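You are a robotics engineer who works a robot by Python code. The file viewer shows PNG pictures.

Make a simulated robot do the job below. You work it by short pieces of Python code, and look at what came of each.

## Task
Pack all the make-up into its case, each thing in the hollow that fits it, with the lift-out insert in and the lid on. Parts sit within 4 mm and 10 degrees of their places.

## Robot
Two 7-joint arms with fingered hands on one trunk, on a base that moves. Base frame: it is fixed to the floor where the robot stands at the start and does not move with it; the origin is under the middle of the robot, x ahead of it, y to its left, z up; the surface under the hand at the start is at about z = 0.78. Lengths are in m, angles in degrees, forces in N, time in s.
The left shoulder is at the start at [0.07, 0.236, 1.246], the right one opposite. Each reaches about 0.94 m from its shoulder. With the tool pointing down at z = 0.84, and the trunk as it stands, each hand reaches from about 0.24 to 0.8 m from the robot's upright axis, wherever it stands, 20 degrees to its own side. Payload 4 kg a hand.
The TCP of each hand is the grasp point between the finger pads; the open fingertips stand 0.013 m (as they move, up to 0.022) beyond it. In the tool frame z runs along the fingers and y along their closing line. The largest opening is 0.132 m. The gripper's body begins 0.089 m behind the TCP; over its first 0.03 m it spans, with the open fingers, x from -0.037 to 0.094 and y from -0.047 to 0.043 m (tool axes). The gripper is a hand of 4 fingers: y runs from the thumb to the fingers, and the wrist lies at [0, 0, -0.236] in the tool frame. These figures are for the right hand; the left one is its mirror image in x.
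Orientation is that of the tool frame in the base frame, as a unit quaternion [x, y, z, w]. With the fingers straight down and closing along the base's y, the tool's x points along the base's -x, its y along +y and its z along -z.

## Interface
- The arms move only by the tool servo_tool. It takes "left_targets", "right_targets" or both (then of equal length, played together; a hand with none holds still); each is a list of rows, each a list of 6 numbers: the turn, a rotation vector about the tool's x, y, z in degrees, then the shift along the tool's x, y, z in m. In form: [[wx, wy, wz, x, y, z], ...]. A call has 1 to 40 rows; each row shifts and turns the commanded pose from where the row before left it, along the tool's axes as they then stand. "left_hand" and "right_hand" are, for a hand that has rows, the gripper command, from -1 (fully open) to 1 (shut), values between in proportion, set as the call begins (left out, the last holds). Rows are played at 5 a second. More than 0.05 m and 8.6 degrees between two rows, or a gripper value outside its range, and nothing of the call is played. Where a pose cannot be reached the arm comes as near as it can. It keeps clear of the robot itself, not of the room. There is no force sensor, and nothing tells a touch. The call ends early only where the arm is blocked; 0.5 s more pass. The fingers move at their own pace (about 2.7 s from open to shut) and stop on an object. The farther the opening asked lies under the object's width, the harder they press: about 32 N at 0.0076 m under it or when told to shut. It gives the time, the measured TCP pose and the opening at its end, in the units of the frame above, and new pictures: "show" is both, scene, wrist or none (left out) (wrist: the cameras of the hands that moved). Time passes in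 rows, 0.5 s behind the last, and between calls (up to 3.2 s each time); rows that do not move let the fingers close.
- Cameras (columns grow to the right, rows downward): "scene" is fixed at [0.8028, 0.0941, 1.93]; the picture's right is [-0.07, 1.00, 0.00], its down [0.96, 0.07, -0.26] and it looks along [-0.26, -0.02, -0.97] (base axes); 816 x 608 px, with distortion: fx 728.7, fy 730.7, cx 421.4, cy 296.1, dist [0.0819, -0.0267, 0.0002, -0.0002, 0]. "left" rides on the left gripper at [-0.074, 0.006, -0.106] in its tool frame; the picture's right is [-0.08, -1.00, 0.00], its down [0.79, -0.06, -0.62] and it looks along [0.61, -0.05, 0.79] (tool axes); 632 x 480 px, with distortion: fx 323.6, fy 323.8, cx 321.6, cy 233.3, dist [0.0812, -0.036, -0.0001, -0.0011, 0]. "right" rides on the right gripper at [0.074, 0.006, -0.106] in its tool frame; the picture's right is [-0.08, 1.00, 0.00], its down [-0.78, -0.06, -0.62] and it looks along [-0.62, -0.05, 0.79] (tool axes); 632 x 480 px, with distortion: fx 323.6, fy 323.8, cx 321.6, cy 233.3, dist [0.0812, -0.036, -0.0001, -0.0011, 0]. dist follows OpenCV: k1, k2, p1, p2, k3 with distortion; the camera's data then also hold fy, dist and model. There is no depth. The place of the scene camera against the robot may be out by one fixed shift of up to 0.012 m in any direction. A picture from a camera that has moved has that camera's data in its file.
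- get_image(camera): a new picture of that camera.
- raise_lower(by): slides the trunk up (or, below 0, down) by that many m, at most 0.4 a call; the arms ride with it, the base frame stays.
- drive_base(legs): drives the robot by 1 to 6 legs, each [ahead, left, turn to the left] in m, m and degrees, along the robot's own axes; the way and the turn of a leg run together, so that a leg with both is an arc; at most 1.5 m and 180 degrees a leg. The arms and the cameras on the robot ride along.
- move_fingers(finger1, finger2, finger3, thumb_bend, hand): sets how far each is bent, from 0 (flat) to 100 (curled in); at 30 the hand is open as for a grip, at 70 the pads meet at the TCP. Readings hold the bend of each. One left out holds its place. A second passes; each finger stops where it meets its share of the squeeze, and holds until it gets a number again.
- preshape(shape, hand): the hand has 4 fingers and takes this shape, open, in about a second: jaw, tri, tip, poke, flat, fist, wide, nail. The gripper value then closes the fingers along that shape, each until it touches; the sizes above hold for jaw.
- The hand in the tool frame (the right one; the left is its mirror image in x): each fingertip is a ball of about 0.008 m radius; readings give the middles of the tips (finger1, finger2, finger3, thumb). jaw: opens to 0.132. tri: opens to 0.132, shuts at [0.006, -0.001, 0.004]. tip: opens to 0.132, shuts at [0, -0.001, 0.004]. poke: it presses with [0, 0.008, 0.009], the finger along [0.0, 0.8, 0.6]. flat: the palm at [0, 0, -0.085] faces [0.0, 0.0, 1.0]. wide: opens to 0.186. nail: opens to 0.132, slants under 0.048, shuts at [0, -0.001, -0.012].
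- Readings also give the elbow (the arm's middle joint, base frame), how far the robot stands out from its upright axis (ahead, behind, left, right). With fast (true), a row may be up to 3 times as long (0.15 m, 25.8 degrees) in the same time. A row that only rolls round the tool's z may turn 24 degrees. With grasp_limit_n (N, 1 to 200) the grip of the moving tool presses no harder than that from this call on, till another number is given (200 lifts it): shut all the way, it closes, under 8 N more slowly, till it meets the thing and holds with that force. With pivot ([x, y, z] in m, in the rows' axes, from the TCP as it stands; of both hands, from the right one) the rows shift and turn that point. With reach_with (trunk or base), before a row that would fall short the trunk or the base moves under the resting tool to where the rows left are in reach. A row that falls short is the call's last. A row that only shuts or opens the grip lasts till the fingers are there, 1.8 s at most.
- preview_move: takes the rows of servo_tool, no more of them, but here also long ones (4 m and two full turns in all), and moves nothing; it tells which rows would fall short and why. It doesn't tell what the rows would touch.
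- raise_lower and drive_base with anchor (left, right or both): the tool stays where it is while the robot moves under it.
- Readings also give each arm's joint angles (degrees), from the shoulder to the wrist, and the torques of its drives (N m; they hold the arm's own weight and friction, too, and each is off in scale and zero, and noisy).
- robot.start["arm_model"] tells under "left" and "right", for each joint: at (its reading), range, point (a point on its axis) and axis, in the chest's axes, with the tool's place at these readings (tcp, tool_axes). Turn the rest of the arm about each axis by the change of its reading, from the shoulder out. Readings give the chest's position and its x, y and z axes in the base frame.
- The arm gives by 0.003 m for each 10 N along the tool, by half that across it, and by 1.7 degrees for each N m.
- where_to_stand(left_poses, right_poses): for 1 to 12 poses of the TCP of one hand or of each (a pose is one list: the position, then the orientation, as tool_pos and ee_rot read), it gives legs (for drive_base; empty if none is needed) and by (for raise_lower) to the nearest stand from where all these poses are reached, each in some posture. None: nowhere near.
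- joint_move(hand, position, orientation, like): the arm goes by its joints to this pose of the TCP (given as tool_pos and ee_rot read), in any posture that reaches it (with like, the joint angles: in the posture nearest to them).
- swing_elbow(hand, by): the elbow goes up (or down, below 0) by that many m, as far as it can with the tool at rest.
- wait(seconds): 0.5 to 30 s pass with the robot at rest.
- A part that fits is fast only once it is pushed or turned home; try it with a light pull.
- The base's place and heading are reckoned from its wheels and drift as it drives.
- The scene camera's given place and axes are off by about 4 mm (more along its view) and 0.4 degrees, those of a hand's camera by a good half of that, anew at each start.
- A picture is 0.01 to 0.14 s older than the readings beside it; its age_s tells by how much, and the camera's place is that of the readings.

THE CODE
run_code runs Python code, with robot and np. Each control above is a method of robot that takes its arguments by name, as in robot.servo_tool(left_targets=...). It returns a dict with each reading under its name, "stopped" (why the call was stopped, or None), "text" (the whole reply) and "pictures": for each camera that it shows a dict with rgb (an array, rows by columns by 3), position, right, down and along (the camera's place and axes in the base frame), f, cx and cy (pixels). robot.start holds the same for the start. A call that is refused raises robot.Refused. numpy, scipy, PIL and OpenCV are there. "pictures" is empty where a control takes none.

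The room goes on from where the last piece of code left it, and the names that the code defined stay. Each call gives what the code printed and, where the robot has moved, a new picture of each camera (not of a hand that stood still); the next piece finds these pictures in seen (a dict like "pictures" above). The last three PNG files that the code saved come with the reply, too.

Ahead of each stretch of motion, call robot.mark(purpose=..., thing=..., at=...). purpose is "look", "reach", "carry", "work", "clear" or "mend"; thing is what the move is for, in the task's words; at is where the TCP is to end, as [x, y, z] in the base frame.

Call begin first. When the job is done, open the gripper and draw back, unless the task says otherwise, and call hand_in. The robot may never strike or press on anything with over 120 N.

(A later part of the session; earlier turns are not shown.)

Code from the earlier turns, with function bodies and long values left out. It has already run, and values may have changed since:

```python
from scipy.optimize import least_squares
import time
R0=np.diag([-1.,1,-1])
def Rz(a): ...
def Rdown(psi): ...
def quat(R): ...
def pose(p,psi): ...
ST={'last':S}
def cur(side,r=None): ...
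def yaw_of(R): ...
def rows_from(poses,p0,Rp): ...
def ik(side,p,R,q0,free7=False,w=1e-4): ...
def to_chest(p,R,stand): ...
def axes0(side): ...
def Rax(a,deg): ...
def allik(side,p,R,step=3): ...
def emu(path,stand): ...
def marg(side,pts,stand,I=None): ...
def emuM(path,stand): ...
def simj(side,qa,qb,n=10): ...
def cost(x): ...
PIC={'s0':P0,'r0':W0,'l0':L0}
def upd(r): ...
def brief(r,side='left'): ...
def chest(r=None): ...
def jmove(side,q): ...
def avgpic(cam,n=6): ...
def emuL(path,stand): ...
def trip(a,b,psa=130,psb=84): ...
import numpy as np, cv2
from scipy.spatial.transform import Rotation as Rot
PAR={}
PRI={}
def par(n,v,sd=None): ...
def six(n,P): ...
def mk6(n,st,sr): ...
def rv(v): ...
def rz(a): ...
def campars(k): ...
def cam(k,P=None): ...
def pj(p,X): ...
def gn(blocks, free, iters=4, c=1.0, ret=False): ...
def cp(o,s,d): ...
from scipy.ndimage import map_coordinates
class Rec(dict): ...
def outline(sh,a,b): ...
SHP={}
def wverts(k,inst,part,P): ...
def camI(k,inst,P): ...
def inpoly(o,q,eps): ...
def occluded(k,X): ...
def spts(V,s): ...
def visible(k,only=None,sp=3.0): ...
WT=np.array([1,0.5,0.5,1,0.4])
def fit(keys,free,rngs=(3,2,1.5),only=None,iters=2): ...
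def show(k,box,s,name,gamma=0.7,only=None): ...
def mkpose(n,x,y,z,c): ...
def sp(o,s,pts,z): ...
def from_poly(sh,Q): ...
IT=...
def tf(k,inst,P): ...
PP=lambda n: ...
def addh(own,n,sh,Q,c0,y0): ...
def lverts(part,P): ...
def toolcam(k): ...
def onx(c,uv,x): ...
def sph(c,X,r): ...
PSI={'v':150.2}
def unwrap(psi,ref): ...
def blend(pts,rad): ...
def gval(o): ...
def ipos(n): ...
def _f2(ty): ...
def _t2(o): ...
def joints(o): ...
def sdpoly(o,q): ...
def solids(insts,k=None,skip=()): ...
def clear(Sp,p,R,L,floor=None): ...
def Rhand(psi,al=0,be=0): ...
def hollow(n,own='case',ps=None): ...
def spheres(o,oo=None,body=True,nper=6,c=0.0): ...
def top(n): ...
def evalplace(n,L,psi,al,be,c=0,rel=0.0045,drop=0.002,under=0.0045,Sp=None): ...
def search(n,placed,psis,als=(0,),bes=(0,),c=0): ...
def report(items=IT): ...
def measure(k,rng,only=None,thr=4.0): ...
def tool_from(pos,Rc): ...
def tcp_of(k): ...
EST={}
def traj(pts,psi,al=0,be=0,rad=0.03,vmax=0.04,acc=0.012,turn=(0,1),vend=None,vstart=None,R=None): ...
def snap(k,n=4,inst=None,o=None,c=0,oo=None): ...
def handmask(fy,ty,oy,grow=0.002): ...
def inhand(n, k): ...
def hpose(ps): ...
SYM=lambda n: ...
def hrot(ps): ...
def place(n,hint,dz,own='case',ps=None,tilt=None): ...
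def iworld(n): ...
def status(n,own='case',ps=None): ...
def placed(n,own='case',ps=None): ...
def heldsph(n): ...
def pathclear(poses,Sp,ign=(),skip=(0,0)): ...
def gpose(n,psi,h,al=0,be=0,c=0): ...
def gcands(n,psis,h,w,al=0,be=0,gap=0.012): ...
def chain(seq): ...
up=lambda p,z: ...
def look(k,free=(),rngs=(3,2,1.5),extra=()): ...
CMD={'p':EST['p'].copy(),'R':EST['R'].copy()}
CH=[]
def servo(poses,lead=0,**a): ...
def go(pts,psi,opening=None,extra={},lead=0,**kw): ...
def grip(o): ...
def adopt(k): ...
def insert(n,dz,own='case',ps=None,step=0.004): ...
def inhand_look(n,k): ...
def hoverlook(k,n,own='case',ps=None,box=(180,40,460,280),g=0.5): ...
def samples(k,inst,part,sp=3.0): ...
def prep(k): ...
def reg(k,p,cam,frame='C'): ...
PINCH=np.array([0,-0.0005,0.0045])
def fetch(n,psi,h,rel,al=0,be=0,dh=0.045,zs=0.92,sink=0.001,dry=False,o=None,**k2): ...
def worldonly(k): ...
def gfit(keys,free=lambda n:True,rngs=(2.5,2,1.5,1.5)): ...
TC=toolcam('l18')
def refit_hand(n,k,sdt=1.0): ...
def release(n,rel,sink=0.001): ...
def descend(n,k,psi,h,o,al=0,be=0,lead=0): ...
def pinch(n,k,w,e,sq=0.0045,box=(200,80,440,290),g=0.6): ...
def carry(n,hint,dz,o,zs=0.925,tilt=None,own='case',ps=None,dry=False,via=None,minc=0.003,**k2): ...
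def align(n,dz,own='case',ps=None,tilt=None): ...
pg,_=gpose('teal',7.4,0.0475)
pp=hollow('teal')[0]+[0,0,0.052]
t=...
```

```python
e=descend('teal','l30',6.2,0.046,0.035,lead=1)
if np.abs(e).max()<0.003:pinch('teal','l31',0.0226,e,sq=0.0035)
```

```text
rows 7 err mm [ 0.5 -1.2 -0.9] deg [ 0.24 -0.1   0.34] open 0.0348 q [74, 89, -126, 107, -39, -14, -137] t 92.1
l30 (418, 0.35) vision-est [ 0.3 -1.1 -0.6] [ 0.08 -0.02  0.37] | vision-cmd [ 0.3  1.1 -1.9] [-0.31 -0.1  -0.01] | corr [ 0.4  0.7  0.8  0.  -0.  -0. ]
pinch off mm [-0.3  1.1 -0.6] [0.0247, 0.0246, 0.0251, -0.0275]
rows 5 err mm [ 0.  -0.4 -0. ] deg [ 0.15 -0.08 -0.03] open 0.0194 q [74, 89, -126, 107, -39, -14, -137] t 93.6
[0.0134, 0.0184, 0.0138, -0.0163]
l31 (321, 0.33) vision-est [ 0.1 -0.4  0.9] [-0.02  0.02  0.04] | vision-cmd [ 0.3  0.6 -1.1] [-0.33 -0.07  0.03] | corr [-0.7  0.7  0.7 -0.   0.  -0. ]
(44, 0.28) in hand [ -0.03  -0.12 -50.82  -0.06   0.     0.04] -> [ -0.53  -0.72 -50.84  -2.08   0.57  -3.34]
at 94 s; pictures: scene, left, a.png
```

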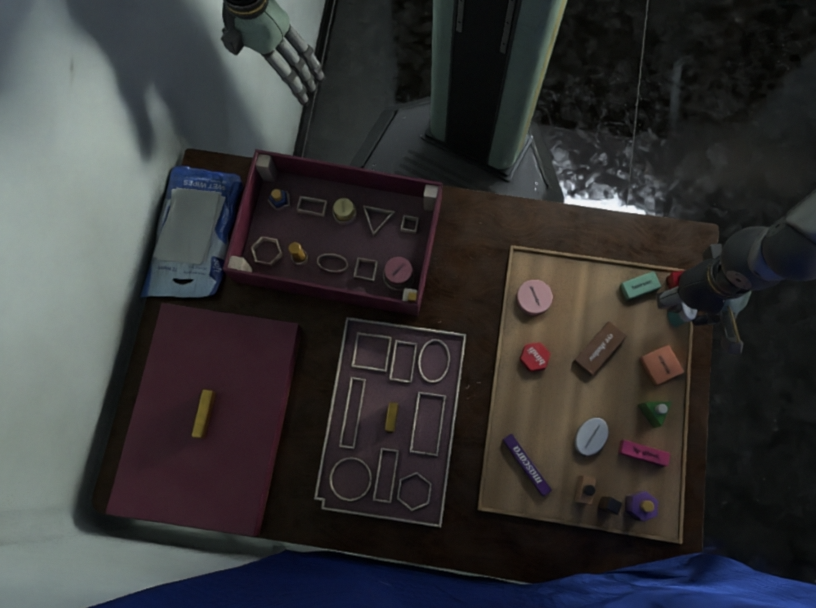

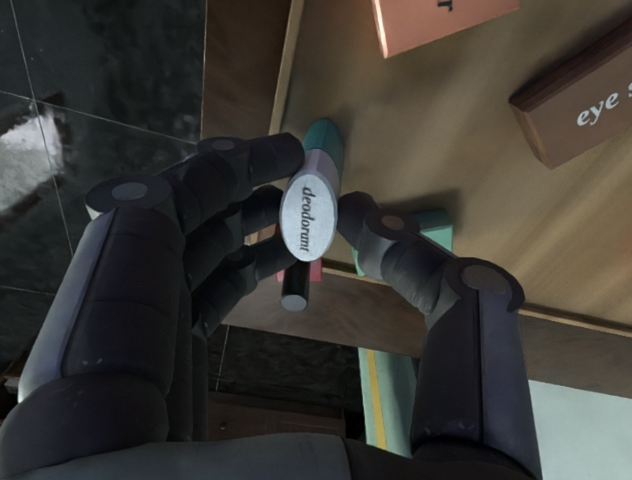

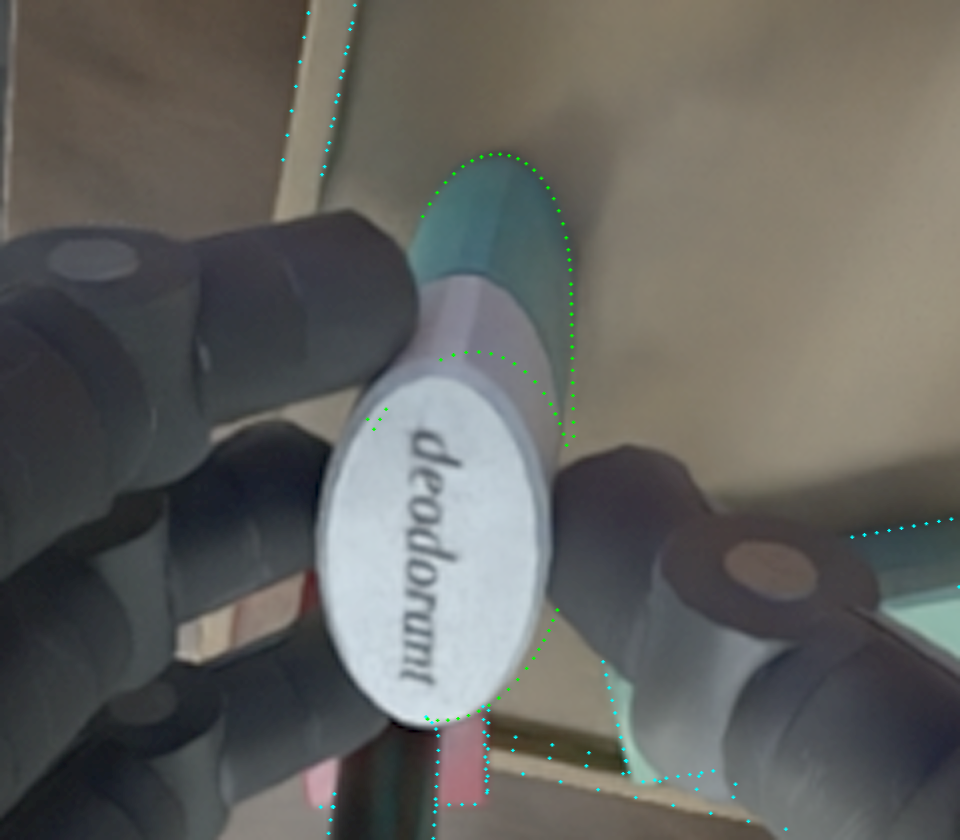

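```python
src8=r'''
def fingerocc(k,X,grow=0.001):
    t=PIC[k]['tips'];fy,ty,oy=t[1,1],t[3,1],(t[0,1]+t[2,1])/2
    Sp=spheres(fy-0.0072-ty-0.009,2*(oy-0.0072),False,10,(fy-0.0072+ty+0.009)/2)
    hp,hR=PIC[k]['tcp'];Xl=(X-hp)@hR;d=TC['position']-Xl;L=np.linalg.norm(d,axis=1);d/=L[:,None]
    w=Sp[None,:,:3]-Xl[:,None];s=np.clip((w*d[:,None]).sum(2),0,L[:,None])
    return (np.linalg.norm(w-s[...,None]*d[:,None],axis=2)<Sp[:,3]+grow).any(1)
BM=np.zeros((480,632),np.uint8);cv2.fillPoly(BM,[np.array([(0,405),(100,365),(190,432),(330,426),(365,442),(417,440),(430,415),(560,400),(566,480),(0,480)])],1)
def visible(k,only=None,sp=3.0):
    p=PIC[k];L=[];h,w=p['img'].shape[:2]
    for inst in p['inst']:
        if only is not None and inst[1] not in only:continue
        for part in SHP[inst[0]]:
            s=samples(k,inst,part,sp)
            if not len(s):continue
            V=wverts(k,inst,part,PAR);c=camI(k,inst,PAR);X=spts(V,s);uv=pj(c,X)
            s2=s.copy();s2[:,2]+=0.002;tg=pj(c,spts(V,s2))-uv;tg/=np.linalg.norm(tg,axis=1,keepdims=True)+1e-12
            ok=(uv[:,0]>4)&(uv[:,0]<w-5)&(uv[:,1]>4)&(uv[:,1]<h-5)
            if '@h' in inst[1] and p['cam']=='left' and inst[0] in IT:
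                ok[ok]&=(BM[uv[ok,1].astype(int),uv[ok,0].astype(int)]==0)&~fingerocc(k,X[ok])
            elif p.get('mask') is not None:ok[ok]&=p['mask'][uv[ok,1].astype(int),uv[ok,0].astype(int)]==0
            if ok.any():L.append([inst,part,s[ok],X[ok],uv[ok],np.c_[-tg[ok,1],tg[ok,0]]])
    if not L:return []
    occ=occluded(k,np.vstack([l[3] for l in L]));i=0;out=[]
    for l in L:
        m=~occ[i:i+len(l[2])];i+=len(l[2])
        if m.any():out.append(l[:2]+[x[m] for x in l[2:]])
    return out
def coarse(n,k,dys=np.arange(-4,4.1,1),As=np.arange(-10,10.1,1.5),Bs=(-4,-2,0,2,4),dxs=(-1.2,0,1.2),Cs=(0,)):
    ps=n+'@h';vis=visible(k,[ps]);img=cv2.GaussianBlur(PIC[k]['img'].astype(np.float32),(0,0),0.8)
    gx=cv2.Sobel(img,cv2.CV_32F,1,0,ksize=3)/8;gy=cv2.Sobel(img,cv2.CV_32F,0,1,ksize=3)/8
    Xl=np.vstack([spts(lverts(v[1],PAR),v[2]) for v in vis]);nr=np.vstack([v[5] for v in vis]);wt=np.concatenate([np.where(np.isin(v[2][:,3],(1,4)),0.4,1) for v in vis])
    hp,hR=PIC[k]['tcp'];H=hR@R0.T;c=camI(k,(n,ps),PAR);e=six(ps,PAR);piv=R0@PINCH;best=(-1,)
    for da in As:
      for db in Bs:
        for dc in Cs:
          Rn=rv([e[3]+da,e[4]+db,0])@rz(e[5]+dc);t0=piv+Rn@hrot(ps).T@(e[:3]-piv);Y=Xl@Rn.T
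          for dy in dys:
            for dx in dxs:
                t=t0+[dx/1000,dy/1000,0];uv=np.clip(np.round(pj(c,(Y+t)@H.T+hp)).astype(int),0,[631,479])
                g=gx[uv[:,1],uv[:,0]]*nr[:,:1]+gy[uv[:,1],uv[:,0]]*nr[:,1:]
                sc_=(np.sqrt(np.minimum(np.linalg.norm(g,axis=1),25))*wt).sum()/wt.sum()
                if sc_>best[0]:best=(sc_,t,e[3]+da,e[4]+db,e[5]+dc)
    for s_,v in zip(('.x','.y','.z','.a','.b','.c'),[*best[1],*best[2:]]):PAR[ps+s_]=v
def fithand(n,k):
    ps=n+'@h';a=hpose(ps)
    if 'hbase' not in PIC[k]:PIC[k]['hbase']=six(ps,PAR)
    flat=top(n)<0.021
    coarse(n,k,Cs=(0,) if IT[n][0]=='c' else(-4,-2,0,2,4),**(dict(As=(-6,-3,0,3,6),Bs=(-6,-3,0,3,6)) if flat else{}))
    PRI[ps+'.a']=(PRI[ps+'.a'][0],4);PRI[ps+'.b']=(PRI[ps+'.b'][0],2)
    q=fit([k],lambda m:m.startswith(ps),rngs=(3,2,1.5,1.2),only=[ps]);print(q[1:],a,'->',hpose(ps))
def hoverlook(k,n,own='case',ps=None,box=(220,70,420,280),g=0.5,s=4):
    snap(k);q=fit([k],lambda m:m.startswith(k+'.'),rngs=(4,3,2,1.5),only=worldonly(k));print(k,q[1:],end=' ');adopt(k)
    fithand(n,k);status(n,own,ps);show(k,box,s,'a.png',g)
def refit_hand(n,k,sdt=None):
    ps=inhand(n,k);PRI[ps+'.z']=(PAR[ps+'.z'],0.0004)
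    if IT[n][0]!='c':PRI[ps+'.c']=(PAR[ps+'.c'],4)
    fithand(n,k)
'''
exec(src8)
t0=time.time();refit_hand('teal','l31');print(time.time()-t0)
c=show('l31',(240,100,400,280),5,'a.png',0.6)
```

```text
(102, 0.33) [ -0.03  -0.12 -50.82  -0.06   0.     0.04] -> [ -0.32  -2.   -50.96  -6.45  -2.01   1.21]
2.525632381439209
at 94 s; pictures: a.png
```

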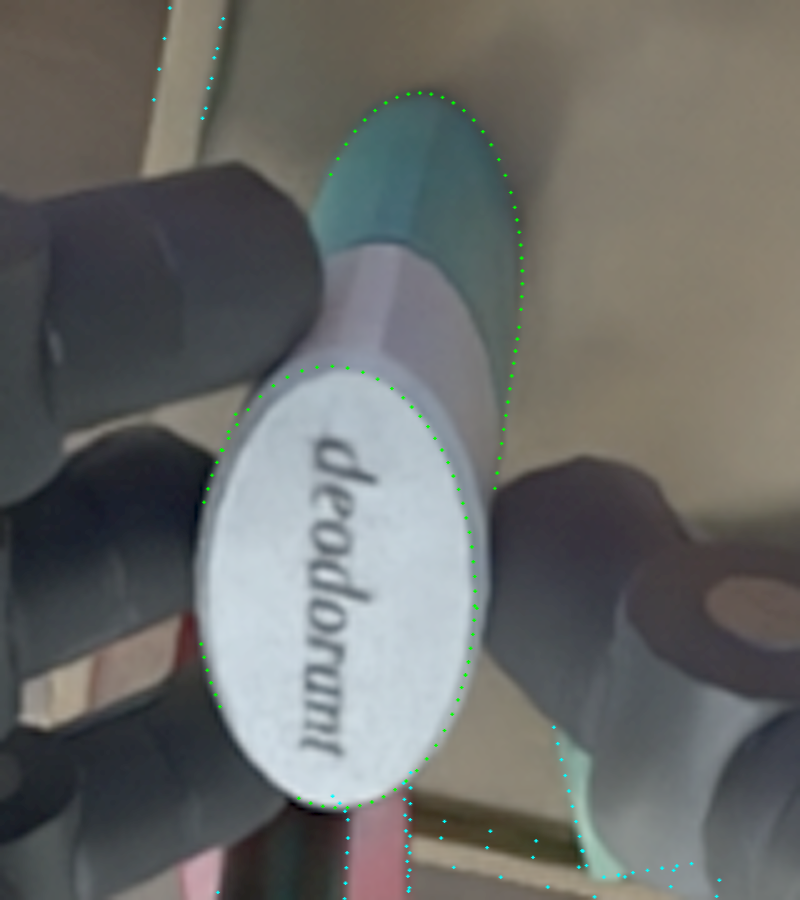

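```python
def nominal(n,k):
    for s_,v in zip(('.x','.y','.z','.a','.b','.c'),PIC[k]['hbase']):PAR[n+'@h'+s_]=v
nominal('teal','l31')
r=carry('teal',83,0.019,0.0226,zs=0.945,rad=[(0.035,0.08),(0.06,0.04)])
hoverlook('l32','teal')
```

```text
psi 82.7 hand 14 14 23 49 50 50 50 50 50 50 50 50 50 50 50 50 50 50 48 32 25 22 19 polish/cap:2 | item 11 13 13 23 44 50 50 50 50 50 50 50 50 41 41 44 50 50 24 23 15 10 6 case/Hteal:9
rows 23 err mm [-3.8  0.5 -3.2] deg [ 0.29 -0.4  -0.58] open 0.0184 q [76, 6, -113, 84, -64, -12, 6] t 99.1
l32 (1156, 0.45) vision-est [-3.4  0.6 -2.7] [ 0.11 -0.22 -0.4 ] | vision-cmd [-2.8  1.3 -0.6] [-0.22 -0.3  -0.37] | corr [ 1.2 -0.4  1.3  0.1 -0.  -0. ]
(99, 0.35) [ -0.03  -0.12 -50.82  -0.06   0.     0.04] -> [  2.66  -3.33 -50.87  -3.99  -3.53   0.07]
teal bottom - hollow mm [ 0.36  2.91 16.28] yaw err -0.24 tilt [-4.6 -3.1]
at 99 s; pictures: scene, left, a.png
```

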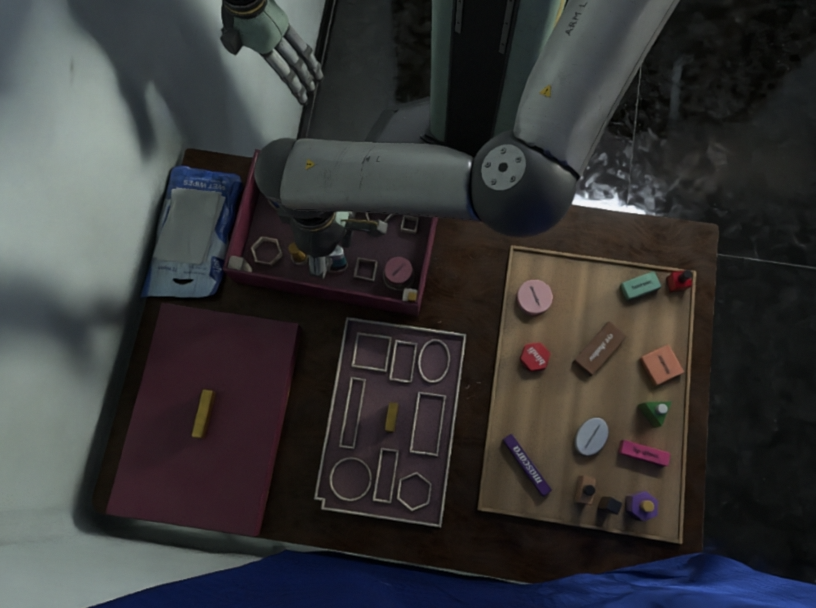

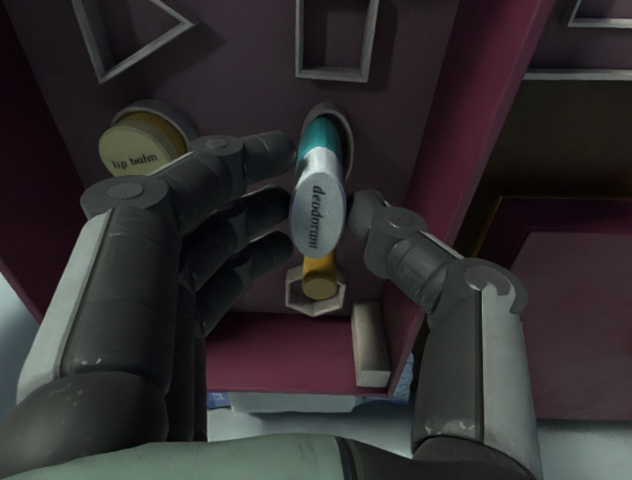

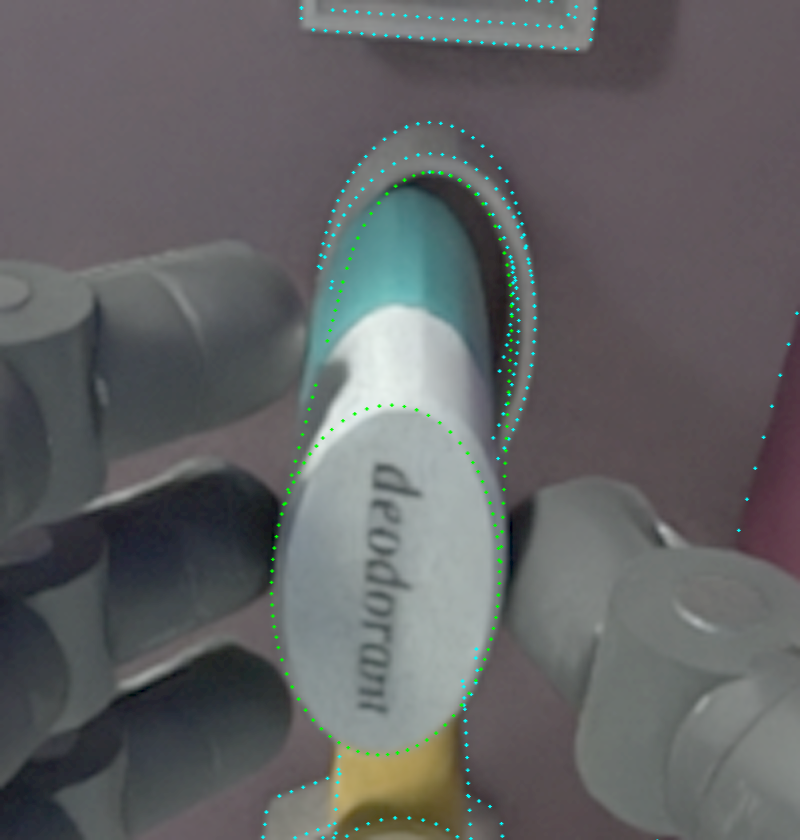

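```python
def wmask(k):
    M=np.zeros((480,632),np.uint8)
    for v in visible(k,worldonly(k),sp=1.2):
        if v[1][0][0]!='H':continue
        for u in v[4]:cv2.circle(M,(int(round(u[0]*8)),int(round(u[1]*8))),12,1,-1,cv2.LINE_8,3)
    PIC[k]['wm']=M
_s=src8[src8.index('def coarse'):src8.index('def fithand')].replace("    Xl=np.vstack","    if 'wm' in PIC[k]:gx=gx*(1-0.85*PIC[k]['wm'][...,None]);gy=gy*(1-0.85*PIC[k]['wm'][...,None])\n    Xl=np.vstack").replace("wt.sum()\n","wt.sum()-0.004*(abs(da)+abs(db)+abs(dc))\n")
exec(_s)
def measure(k,rng,only=None,thr=4.0):
    img=PIC[k]['img'];B=[]
    o=np.arange(-rng-1,rng+1.01,0.25)
    for inst,part,s,X,uv,nr in visible(k,only):
        tg=np.c_[nr[:,1],-nr[:,0]]
        q=uv[:,None,None]+nr[:,None,None]*o[None,:,None,None]+tg[:,None,None]*np.array([-1,0,1])[None,None,:,None]
        pr=np.stack([map_coordinates(img[...,ch],[q[...,1],q[...,0]],order=1,mode='nearest').mean(2) for ch in range(3)],-1)
        d=pr[:,4:]-pr[:,:-4];oo=o[2:-2]
        lum=d.mean(-1);g=np.sqrt(lum**2+2.0*((d-lum[...,None])**2).mean(-1))
        pk=np.zeros_like(g,bool);pk[:,1:-1]=(g[:,1:-1]>=g[:,:-2])&(g[:,1:-1]>g[:,2:])
        wt=WT[s[:,3].astype(int)].copy()
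        if '@h' in inst[1] and inst[0] in IT:
            wt[s[:,3]==2]=1.5
            if 'wm' in PIC[k]:
                qi=np.clip(np.round(q[:,2:-2,1]).astype(int),0,[631,479]);pk&=PIC[k]['wm'][qi[...,1],qi[...,0]]==0
        if part[0][0]=='H' or part[0]=='rim':
            V=wverts(k,inst,part,PAR);n=len(V)//4;ty=s[:,3]
            s2=s.copy();s2[:,:2]=np.where((ty==2)[:,None],s[:,:2]-n,(s[:,:2]+2*n)%(4*n))
            side=np.sign(((pj(camI(k,inst,PAR),X+(spts(V,s2)-X)*0.2)-uv)*nr).sum(1))
            pol=(ty==0)|(ty==2);pk&=~pol[:,None]|(d[...,1]*side[:,None]>0)
            wt[ty==1]=0.15 if rng<=1.5 else 0;wt[ty==4]=0
        if part[0]=='wall':wt*=0.4
        sc_=np.where(pk,g*np.exp(-0.5*(oo/(0.6*rng))**2),0);j=np.clip(sc_.argmax(1),1,len(oo)-2);i=np.arange(len(j))
        g0,g1,g2=g[i,j-1],g[i,j],g[i,j+1];off=oo[j]+0.25*np.clip(0.5*(g0-g2)/(g0-2*g1+g2-1e-9),-1,1)
        ok=(sc_.max(1)>0)&(g1>thr)&(np.abs(off)<=rng)&(wt>0)
        if ok.sum()<1:continue
        tgt=(uv+nr*off[:,None])[ok];s_=s[ok];n_=nr[ok]
        f=lambda P,inst=inst,part=part,s_=s_,n_=n_,tgt=tgt:((pj(camI(k,inst,P),spts(wverts(k,inst,part,P),s_))-tgt)*n_).sum(1)
        rec=Rec(PAR);f(rec)
        B.append((f,list(dict.fromkeys(rec.seen)),wt[ok]*np.clip(g1[ok]/15,0.2,1)*PIC[k].get('w',1.0)))
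    return B
def hoverlook(k,n,own='case',ps=None,box=(220,70,420,280),g=0.5,s=4,new=True):
    if new:snap(k)
    q=fit([k],lambda m:m.startswith(k+'.'),rngs=(4,3,2,1.5),only=worldonly(k));print(k,q[1:],end=' ');adopt(k)
    wmask(k);fithand(n,k);status(n,own,ps);show(k,box,s,'a.png',g)
nominal('teal','l31');hoverlook('l32','teal',new=False)
```

```text
l32 (1160, 0.48) vision-est [-3.4  0.5 -2.7] [ 0.12 -0.23 -0.38] | vision-cmd [-2.7  1.2 -0.7] [-0.22 -0.3  -0.35] | corr [ 1.2 -0.4  1.4  0.1 -0.  -0. ]
(87, 0.24) [ -0.03  -0.12 -50.82  -0.06   0.     0.04] -> [ -0.12  -0.28 -50.9   -0.27   1.44   0.05]
teal bottom - hollow mm [-3.    0.49 16.17] yaw err -0.38 tilt [-0.2  1.3]
at 99 s; pictures: a.png
```

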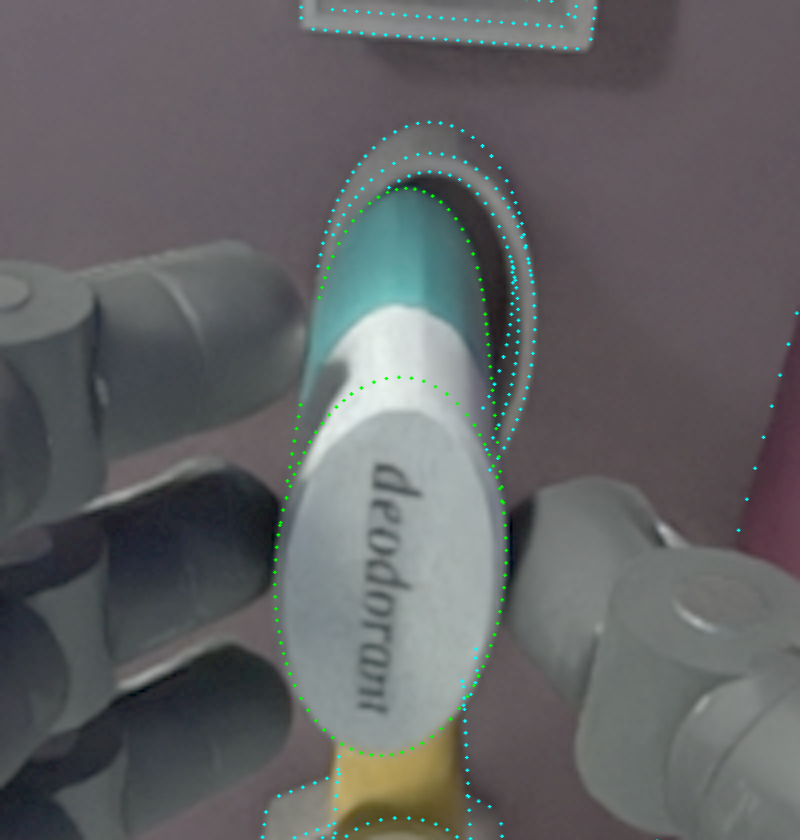

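```python
def Gfit():
    ks=CH[-40:];A=np.array([PIC[k]['cmd'][0] for k in ks]);Bv=np.array([tcp_of(k)[0] for k in ks]);dr=np.array([Rot.from_matrix(tcp_of(k)[1]@PIC[k]['cmd'][1].T).as_rotvec() for k in ks]);c=A.mean(0)
    f=lambda x:np.r_[((A+x[:3]+np.cross(x[3:],A-c)-Bv)/0.001).ravel(),((dr-x[3:])/0.004).ravel()]
    s=least_squares(f,np.zeros(6),loss='soft_l1');return c,s.x,np.std(s.fun[:3*len(ks)].reshape(-1,3),0)
def sync():
    c,x,_=Gfit();EST['p']=CMD['p']+x[:3]+np.cross(x[3:],CMD['p']-c);EST['R']=Rot.from_rotvec(x[3:]).as_matrix()@CMD['R']
print(Gfit())
def offset(n,own='case',ps=None):
    t,R=iworld(n);return t-hollow(n,own,ps)[0]
r=align('teal',0.0152,tilt=(0,0))
hoverlook('l33','teal')
if np.hypot(*offset('teal')[:2])<0.0013:
    r=insert('teal',0.001);look('l34');status('teal');show('l34',(220,70,420,280),4,'b.png',0.5)
```

```text
(array([0.45963264, 0.15411994, 0.84492312]), array([-0.00152666,  0.0010751 , -0.00053944, -0.00328017, -0.00118628, -0.00401764]), array([0.72405676, 0.88499685, 0.73143724]))
rows 3 err mm [-0.4  0.5  0.4] deg [ 0.31 -0.18  0.  ] open 0.0184 q [76, 6, -113, 83, -64, -12, 5] t 99.9
l33 (1188, 0.49) vision-est [0.3 1.1 0. ] [ 0.2  -0.19  0.14] | vision-cmd [-2.4  2.3 -0.6] [-0.02 -0.49 -0.21] | corr [-0.9 -0.1  1.   0.  -0.   0.1]
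(84, 0.33) [ -0.12  -0.28 -50.9   -0.27   1.44   0.05] -> [  0.31  -0.2  -50.91  -0.25   0.61  -0.74]
teal bottom - hollow mm [ 0.45  1.67 15.21] yaw err -0.66 tilt [-0.4  0.4]
at 100 s; pictures: scene, left, a.png
```

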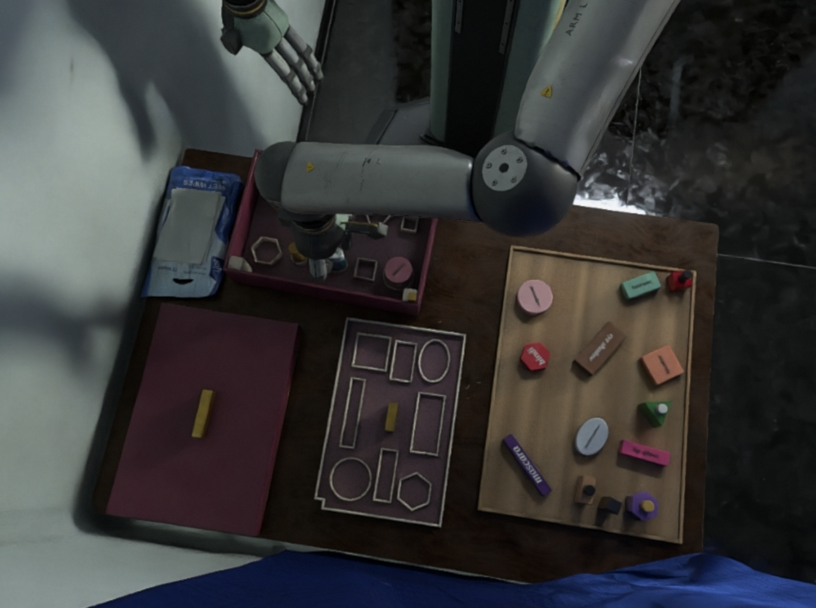

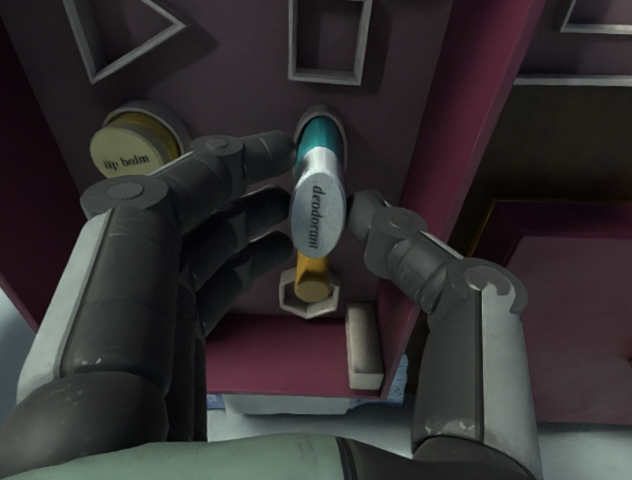

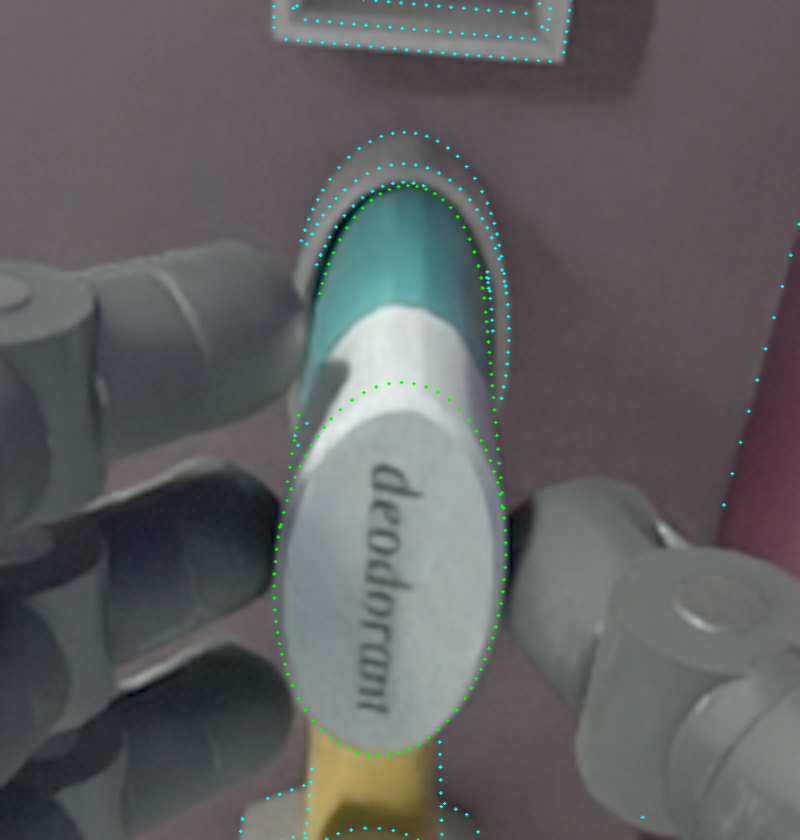

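```python
PAR['teal@h.x']=0.0001
r=insert('teal',0.001);hoverlook('l34','teal')
```

```text
rows 6 err mm [ 1.2 -1.6 -0.2] deg [-0.02  0.5  -0.14] open 0.0184 q [74, 5, -114, 80, -63, -11, 4] t 101.4
l34 (1076, 0.52) vision-est [ 0.5 -0.8  0.9] [-0.    0.55 -0.13] | vision-cmd [-1.8  1.5  0.3] [-0.02  0.06 -0.34] | corr [-1.4 -1.5  0.2 -0.   0.   0. ]
(84, 0.27) [  0.1   -0.2  -50.91  -0.25   0.61  -0.74] -> [ -3.58   0.06 -50.89  -0.08   4.73  -2.17]
teal bottom - hollow mm [-0.65 -4.41  1.9 ] yaw err -1.54 tilt [0.8 4.5]
at 101 s; pictures: scene, left, a.png
```

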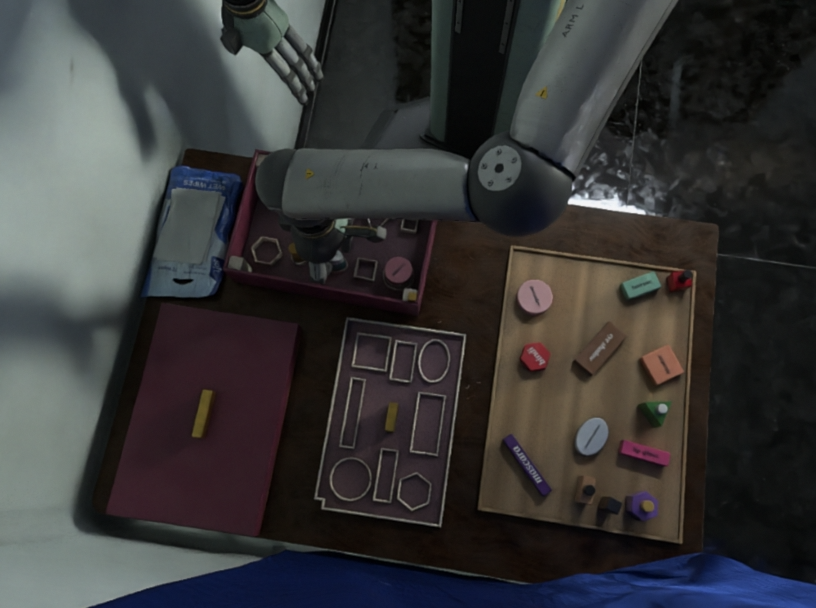

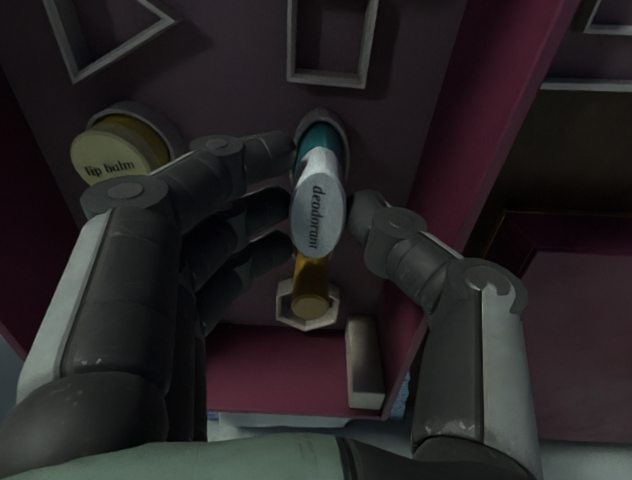

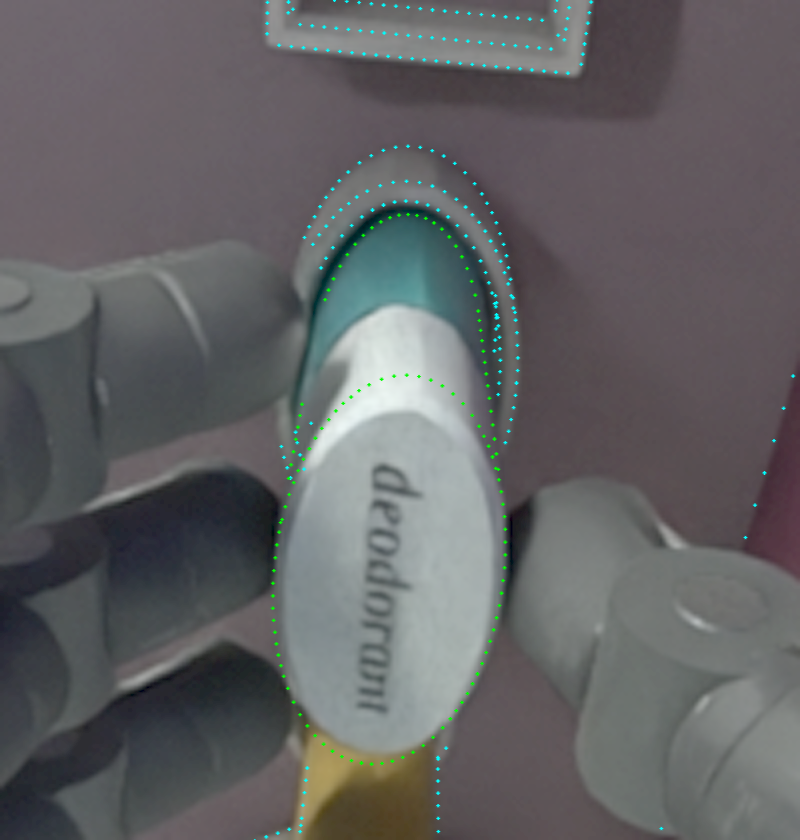

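```python
def slip(n,k0,k1):
    inst=(n,n+'@h');V=wverts(k0,inst,SHP[n][-1],PAR);uv=pj(camI(k0,inst,PAR),V[:len(V)//2]);x0,y0=np.floor(uv.min(0)-2).astype(int);x1,y1=np.ceil(uv.max(0)+2).astype(int)
    def E(k):
        g=cv2.resize(np.log(PIC[k]['rgbf'].mean(2)+6),None,fx=3,fy=3,interpolation=cv2.INTER_CUBIC);return (cv2.GaussianBlur(g,(0,0),2)-cv2.GaussianBlur(g,(0,0),9)).astype(np.float32)
    m=12;x0=max(x0,m);y0=max(y0,m);res=cv2.matchTemplate(E(k1)[3*(y0-m):3*(y1+m),3*(x0-m):3*(x1+m)],E(k0)[3*y0:3*y1,3*x0:3*x1],cv2.TM_CCOEFF_NORMED);_,v,_,l=cv2.minMaxLoc(res)
    d=np.array(l)/3-m;print('slip px',d.round(1),'ncc',round(v,2));return np.abs(d).max()
def putin(n,k0,k,own='case',ps=None,dz=0.001,box=(220,70,420,280)):
    insert(n,dz,own,ps);snap(k);q=fit([k],lambda m:m.startswith(k+'.'),rngs=(4,3,2,1.5),only=worldonly(k));print(k,q[1:],end=' ');adopt(k);status(n,own,ps);show(k,box,3,'b.png',0.5)
    return slip(n,k0,k)
nominal('teal','l31');slip('teal','l33','l34');status('teal')
pg,_=gpose('polish',100.3,0.045);pp=hollow('polish')[0]+[0,0,0.05]
t=chain([(up(EST['p'],0.92),83,0,0),(up(pg,0.905),100,0,0),(pg,100,0,0),(up(pg,0.945),100,0,0),(up(pp,0.945),80,0,0),(pp,80,0,0)]);print(t)
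assert t.startswith('every')
placed('teal');r=release('teal',0.031,0.0012);sync()
r=fetch('polish',100.3,0.045,0.031,dh=0.04,vend=(0.008,0.006))
look('l35',['polish@t.']);print(ipos('polish'),PAR['polish@t.c'])
c=show('l35',(180,30,480,260),2,'a.png',0.6)
```

```text
slip px [0. 0.] ncc 0.91
teal bottom - hollow mm [-0.07 -0.9   1.98] yaw err 0.66 tilt [ 0.3 -0.2]
every row is in reach
rows 4 err mm [-0.9 -0.5 -1.3] deg [-0.02 -0.05 -0.1 ] open 0.0318 q [74, 5, -114, 80, -63, -11, 4] t 102.7
[0.0225, 0.0232, 0.0229, -0.0256]
('4 5 17 40 50 50 50 50 49 50 50 50 50 50 50 50 50 46 37 31 27', (np.float64(0.003563929637225854), 'teal/body:1'))
rows 21 err mm [ 0.2  1.3 -0.4] deg [-0.15 -0.18  0.  ] open 0.0327 q [75, 101, -123, 119, -44, -18, -46] t 107.3
l35 (1070, 0.32) vision-est [ 0.1  1.4 -0.3] [-0.07 -0.26  0.07] | vision-cmd [-0.1  2.7 -1.9] [-0.25 -0.33 -0.16] | corr [-0.5  0.1  0.   0.   0.   0.1]
[0.45425207 0.46961023 0.78846527] 102.650631009476
at 107 s; pictures: scene, left, a.png
```

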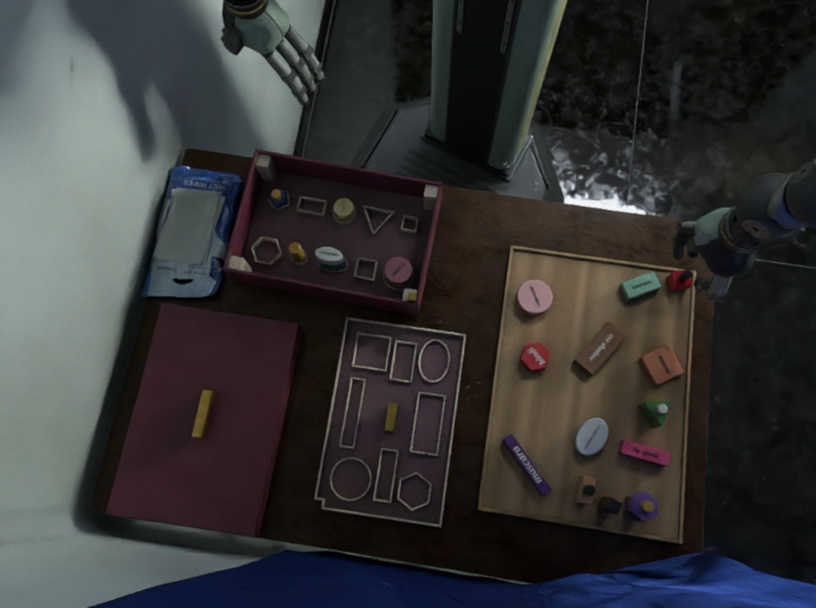

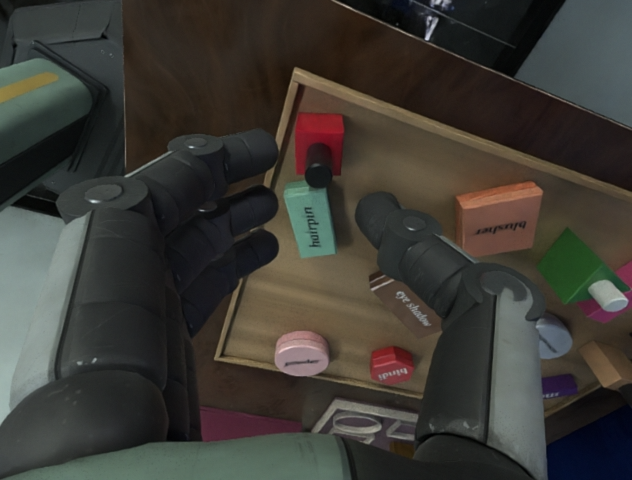

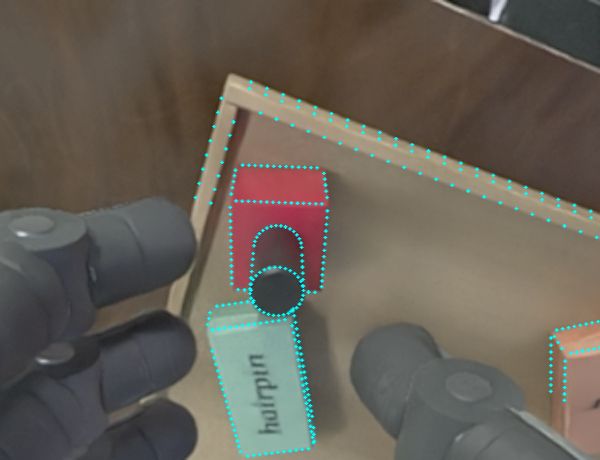

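```python
e=descend('polish','l36',100,0.045,0.025)
if np.abs(e).max()<0.003:pinch('polish','l37',0.0132,e,sq=0.004,box=(230,90,410,270))
```

```text
rows 6 err mm [-1.2 -0.5 -0.1] deg [-0.07 -0.09 -0.27] open 0.0256 q [71, 94, -128, 114, -36, -18, -46] t 109.6
l36 (787, 0.35) vision-est [ 0.1 -0.7  0.5] [-0.1  -0.04 -0.12] | vision-cmd [ 0.2  1.8 -1.3] [-0.36 -0.37 -0.27] | corr [-0.  -0.5  0.2 -0.  -0.  -0. ]
pinch off mm [-0.7 -0.   0.5] [0.0206, 0.0199, 0.0205, -0.0217]
rows 5 err mm [-1.2  0.1 -0.2] deg [ 0.03 -0.05 -0.15] open 0.0092 q [72, 94, -128, 114, -36, -18, -46] t 111.9
[0.01, 0.0141, 0.0094, -0.0137]
l37 (653, 0.35) vision-est [ 0.3 -0.2  0.6] [-0.01 -0.03  0.  ] | vision-cmd [ 0.5  1.6 -0.7] [-0.36 -0.4  -0.27] | corr [ 0.2 -0.2  0.1 -0.  -0.  -0. ]
(91, 0.48) [  1.07  -0.26 -50.63   0.05  -0.12   2.54] -> [  1.65  -2.66 -50.53  -4.42  -1.96   4.59]
at 112 s; pictures: scene, left, a.png
```

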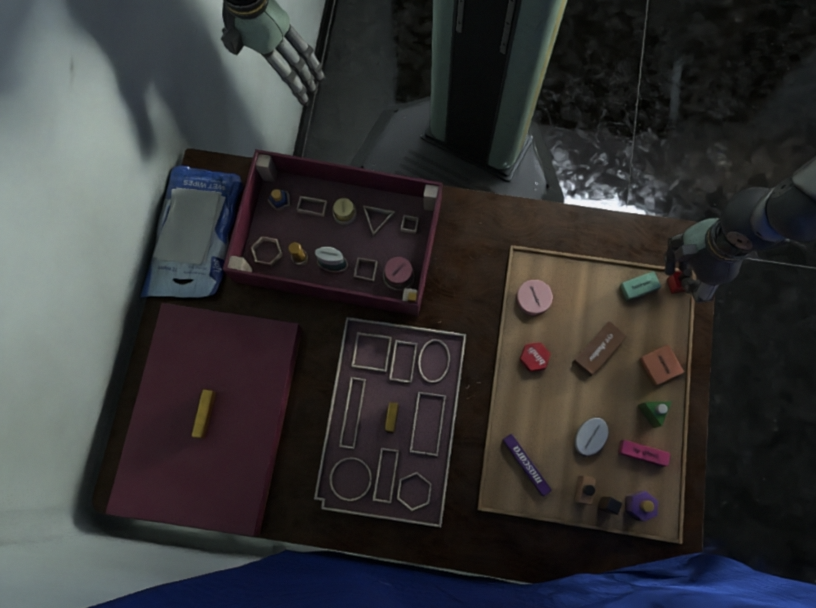

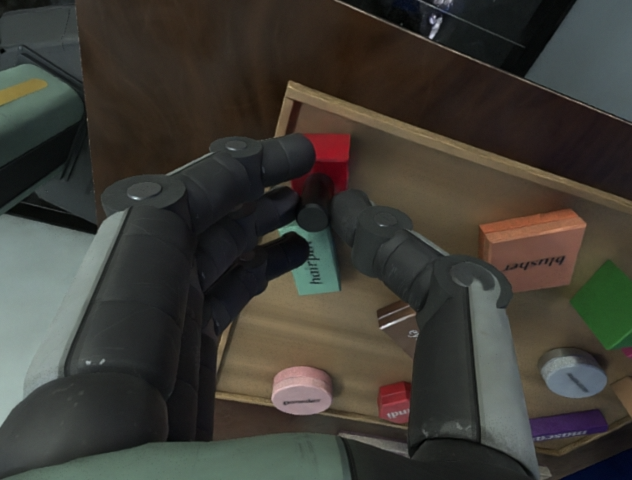

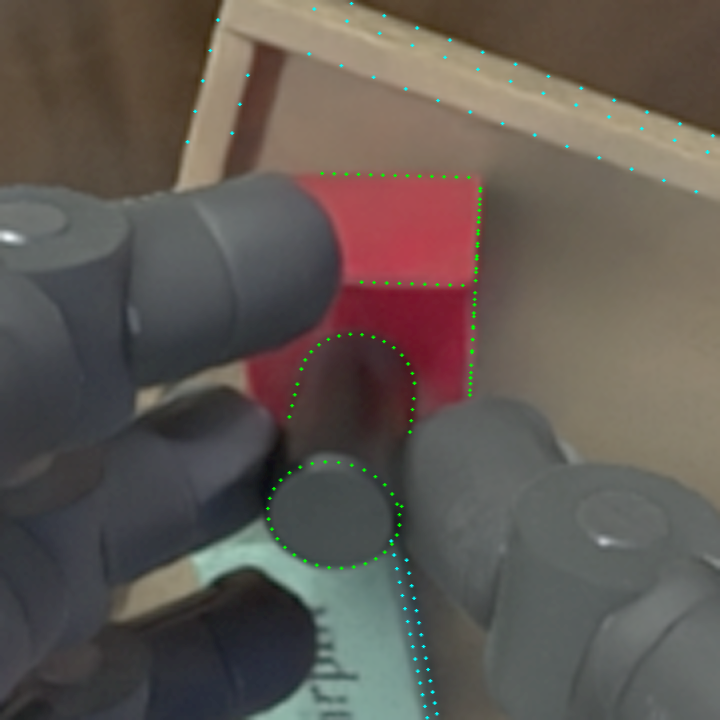

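```python
nominal('polish','l37');sync()
r=carry('polish',80,0.018,0.0132,zs=0.945,rad=[(0.045,0.08),(0.06,0.04)])
hoverlook('l38','polish')
```

```text
psi 80.2 hand 25 34 50 50 50 50 50 50 50 50 50 50 50 50 50 50 50 45 25 16 13 11 teal/body:2 | item 3 8 21 46 50 50 50 50 50 50 50 50 50 42 41 45 46 21 20 14 9 6 tray/rim:9
rows 22 err mm [ 1.1 -1.2 -1. ] deg [-0.11  0.13 -0.03] open 0.0097 q [77, 14, -114, 93, -63, -14, 3] t 117.6
l38 (1194, 0.43) vision-est [1.5 0.1 0.3] [-0.1   0.12  0.08] | vision-cmd [-0.7  1.4  0.4] [-0.29  0.01 -0.15] | corr [ 0.7 -0.2  0.3 -0.1 -0.   0. ]
(66, 0.56) [  1.07  -0.26 -50.63   0.05  -0.12   2.54] -> [  2.5   -2.78 -50.6   -4.09  -2.64   4.77]
polish bottom - hollow mm [ 4.17  0.97 18.35] yaw err 2.39 tilt [-4.4 -1.7]
at 118 s; pictures: scene, left, a.png
```

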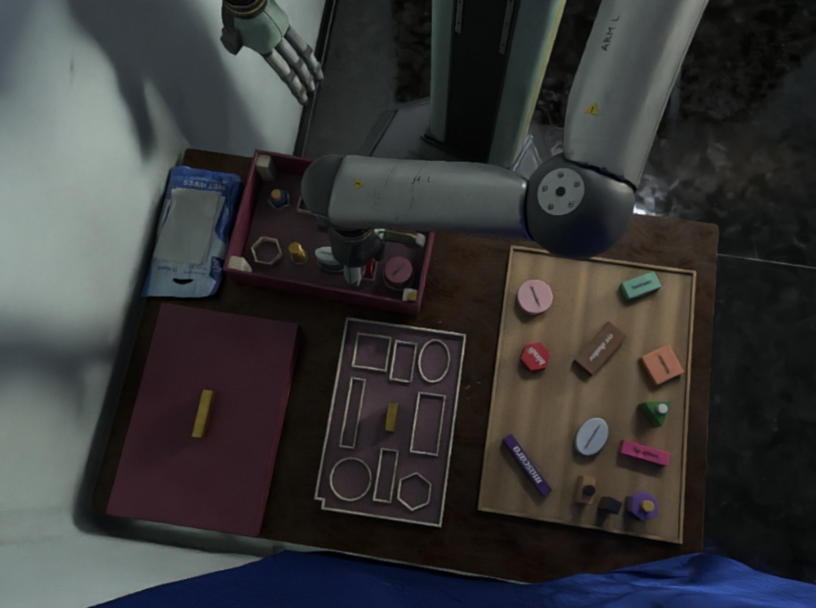

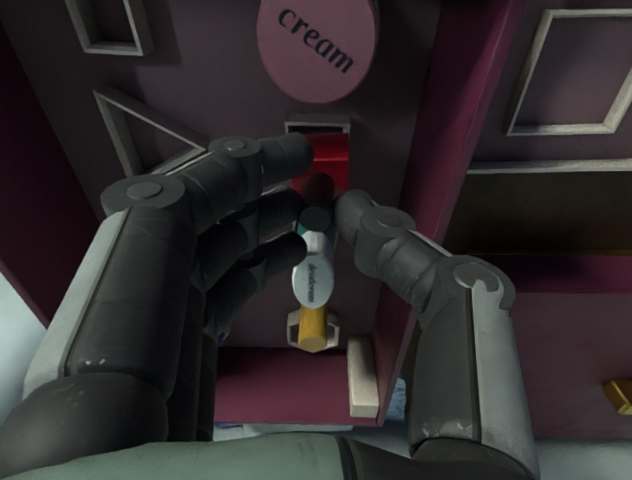

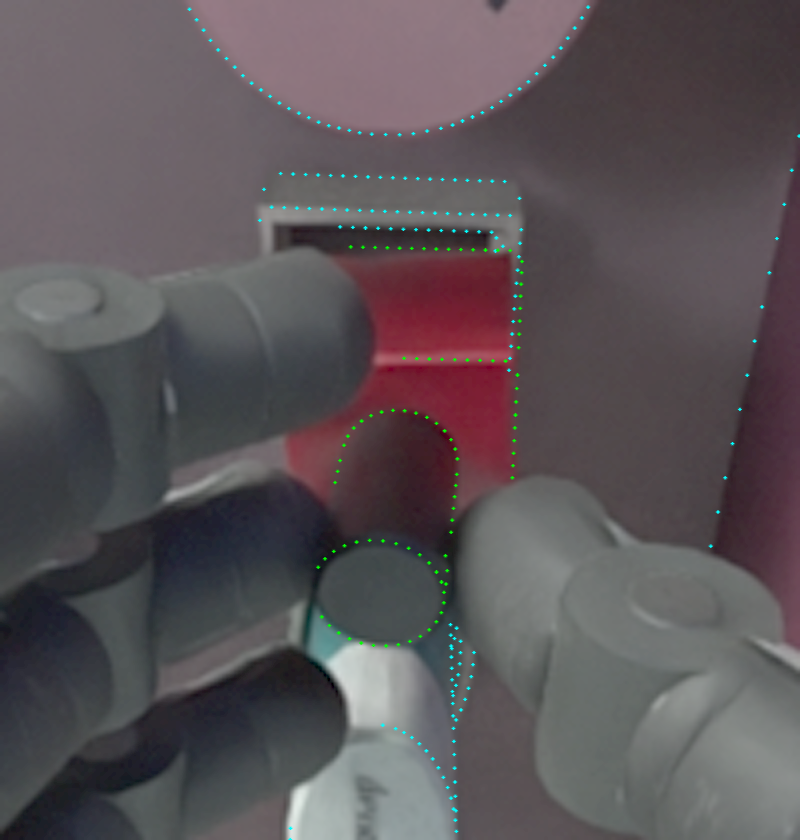

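```python
def fithand2(n,k,mix=0.25,use_coarse=True):
    p=PIC[k];img0=p['img'];wm=p.pop('wm',None);f=cv2.GaussianBlur(p['rgbf'],(0,0),0.7)+4
    p['img']=(300*f/f.sum(2,keepdims=True)+mix*img0).astype(np.float32)
    try:
        if use_coarse:fithand(n,k)
        else:print(fit([k],lambda m:m.startswith(n+'@h'),rngs=(3,2,1.5,1.2),only=[n+'@h'])[1:],hpose(n+'@h'))
    finally:
        p['img']=img0
        if wm is not None:p['wm']=wm
fithand2('polish','l38');status('polish')
c=show('l38',(270,105,380,240),8,'a.png',0.45)
```

```text
(89, 0.38) [  2.5   -2.78 -50.6   -4.09  -2.64   4.77] -> [  0.91  -2.27 -50.63  -3.22  -0.88   7.22]
polish bottom - hollow mm [ 3.4  -0.52 18.33] yaw err 4.78 tilt [-3.2 -0.1]
at 118 s; pictures: a.png
```

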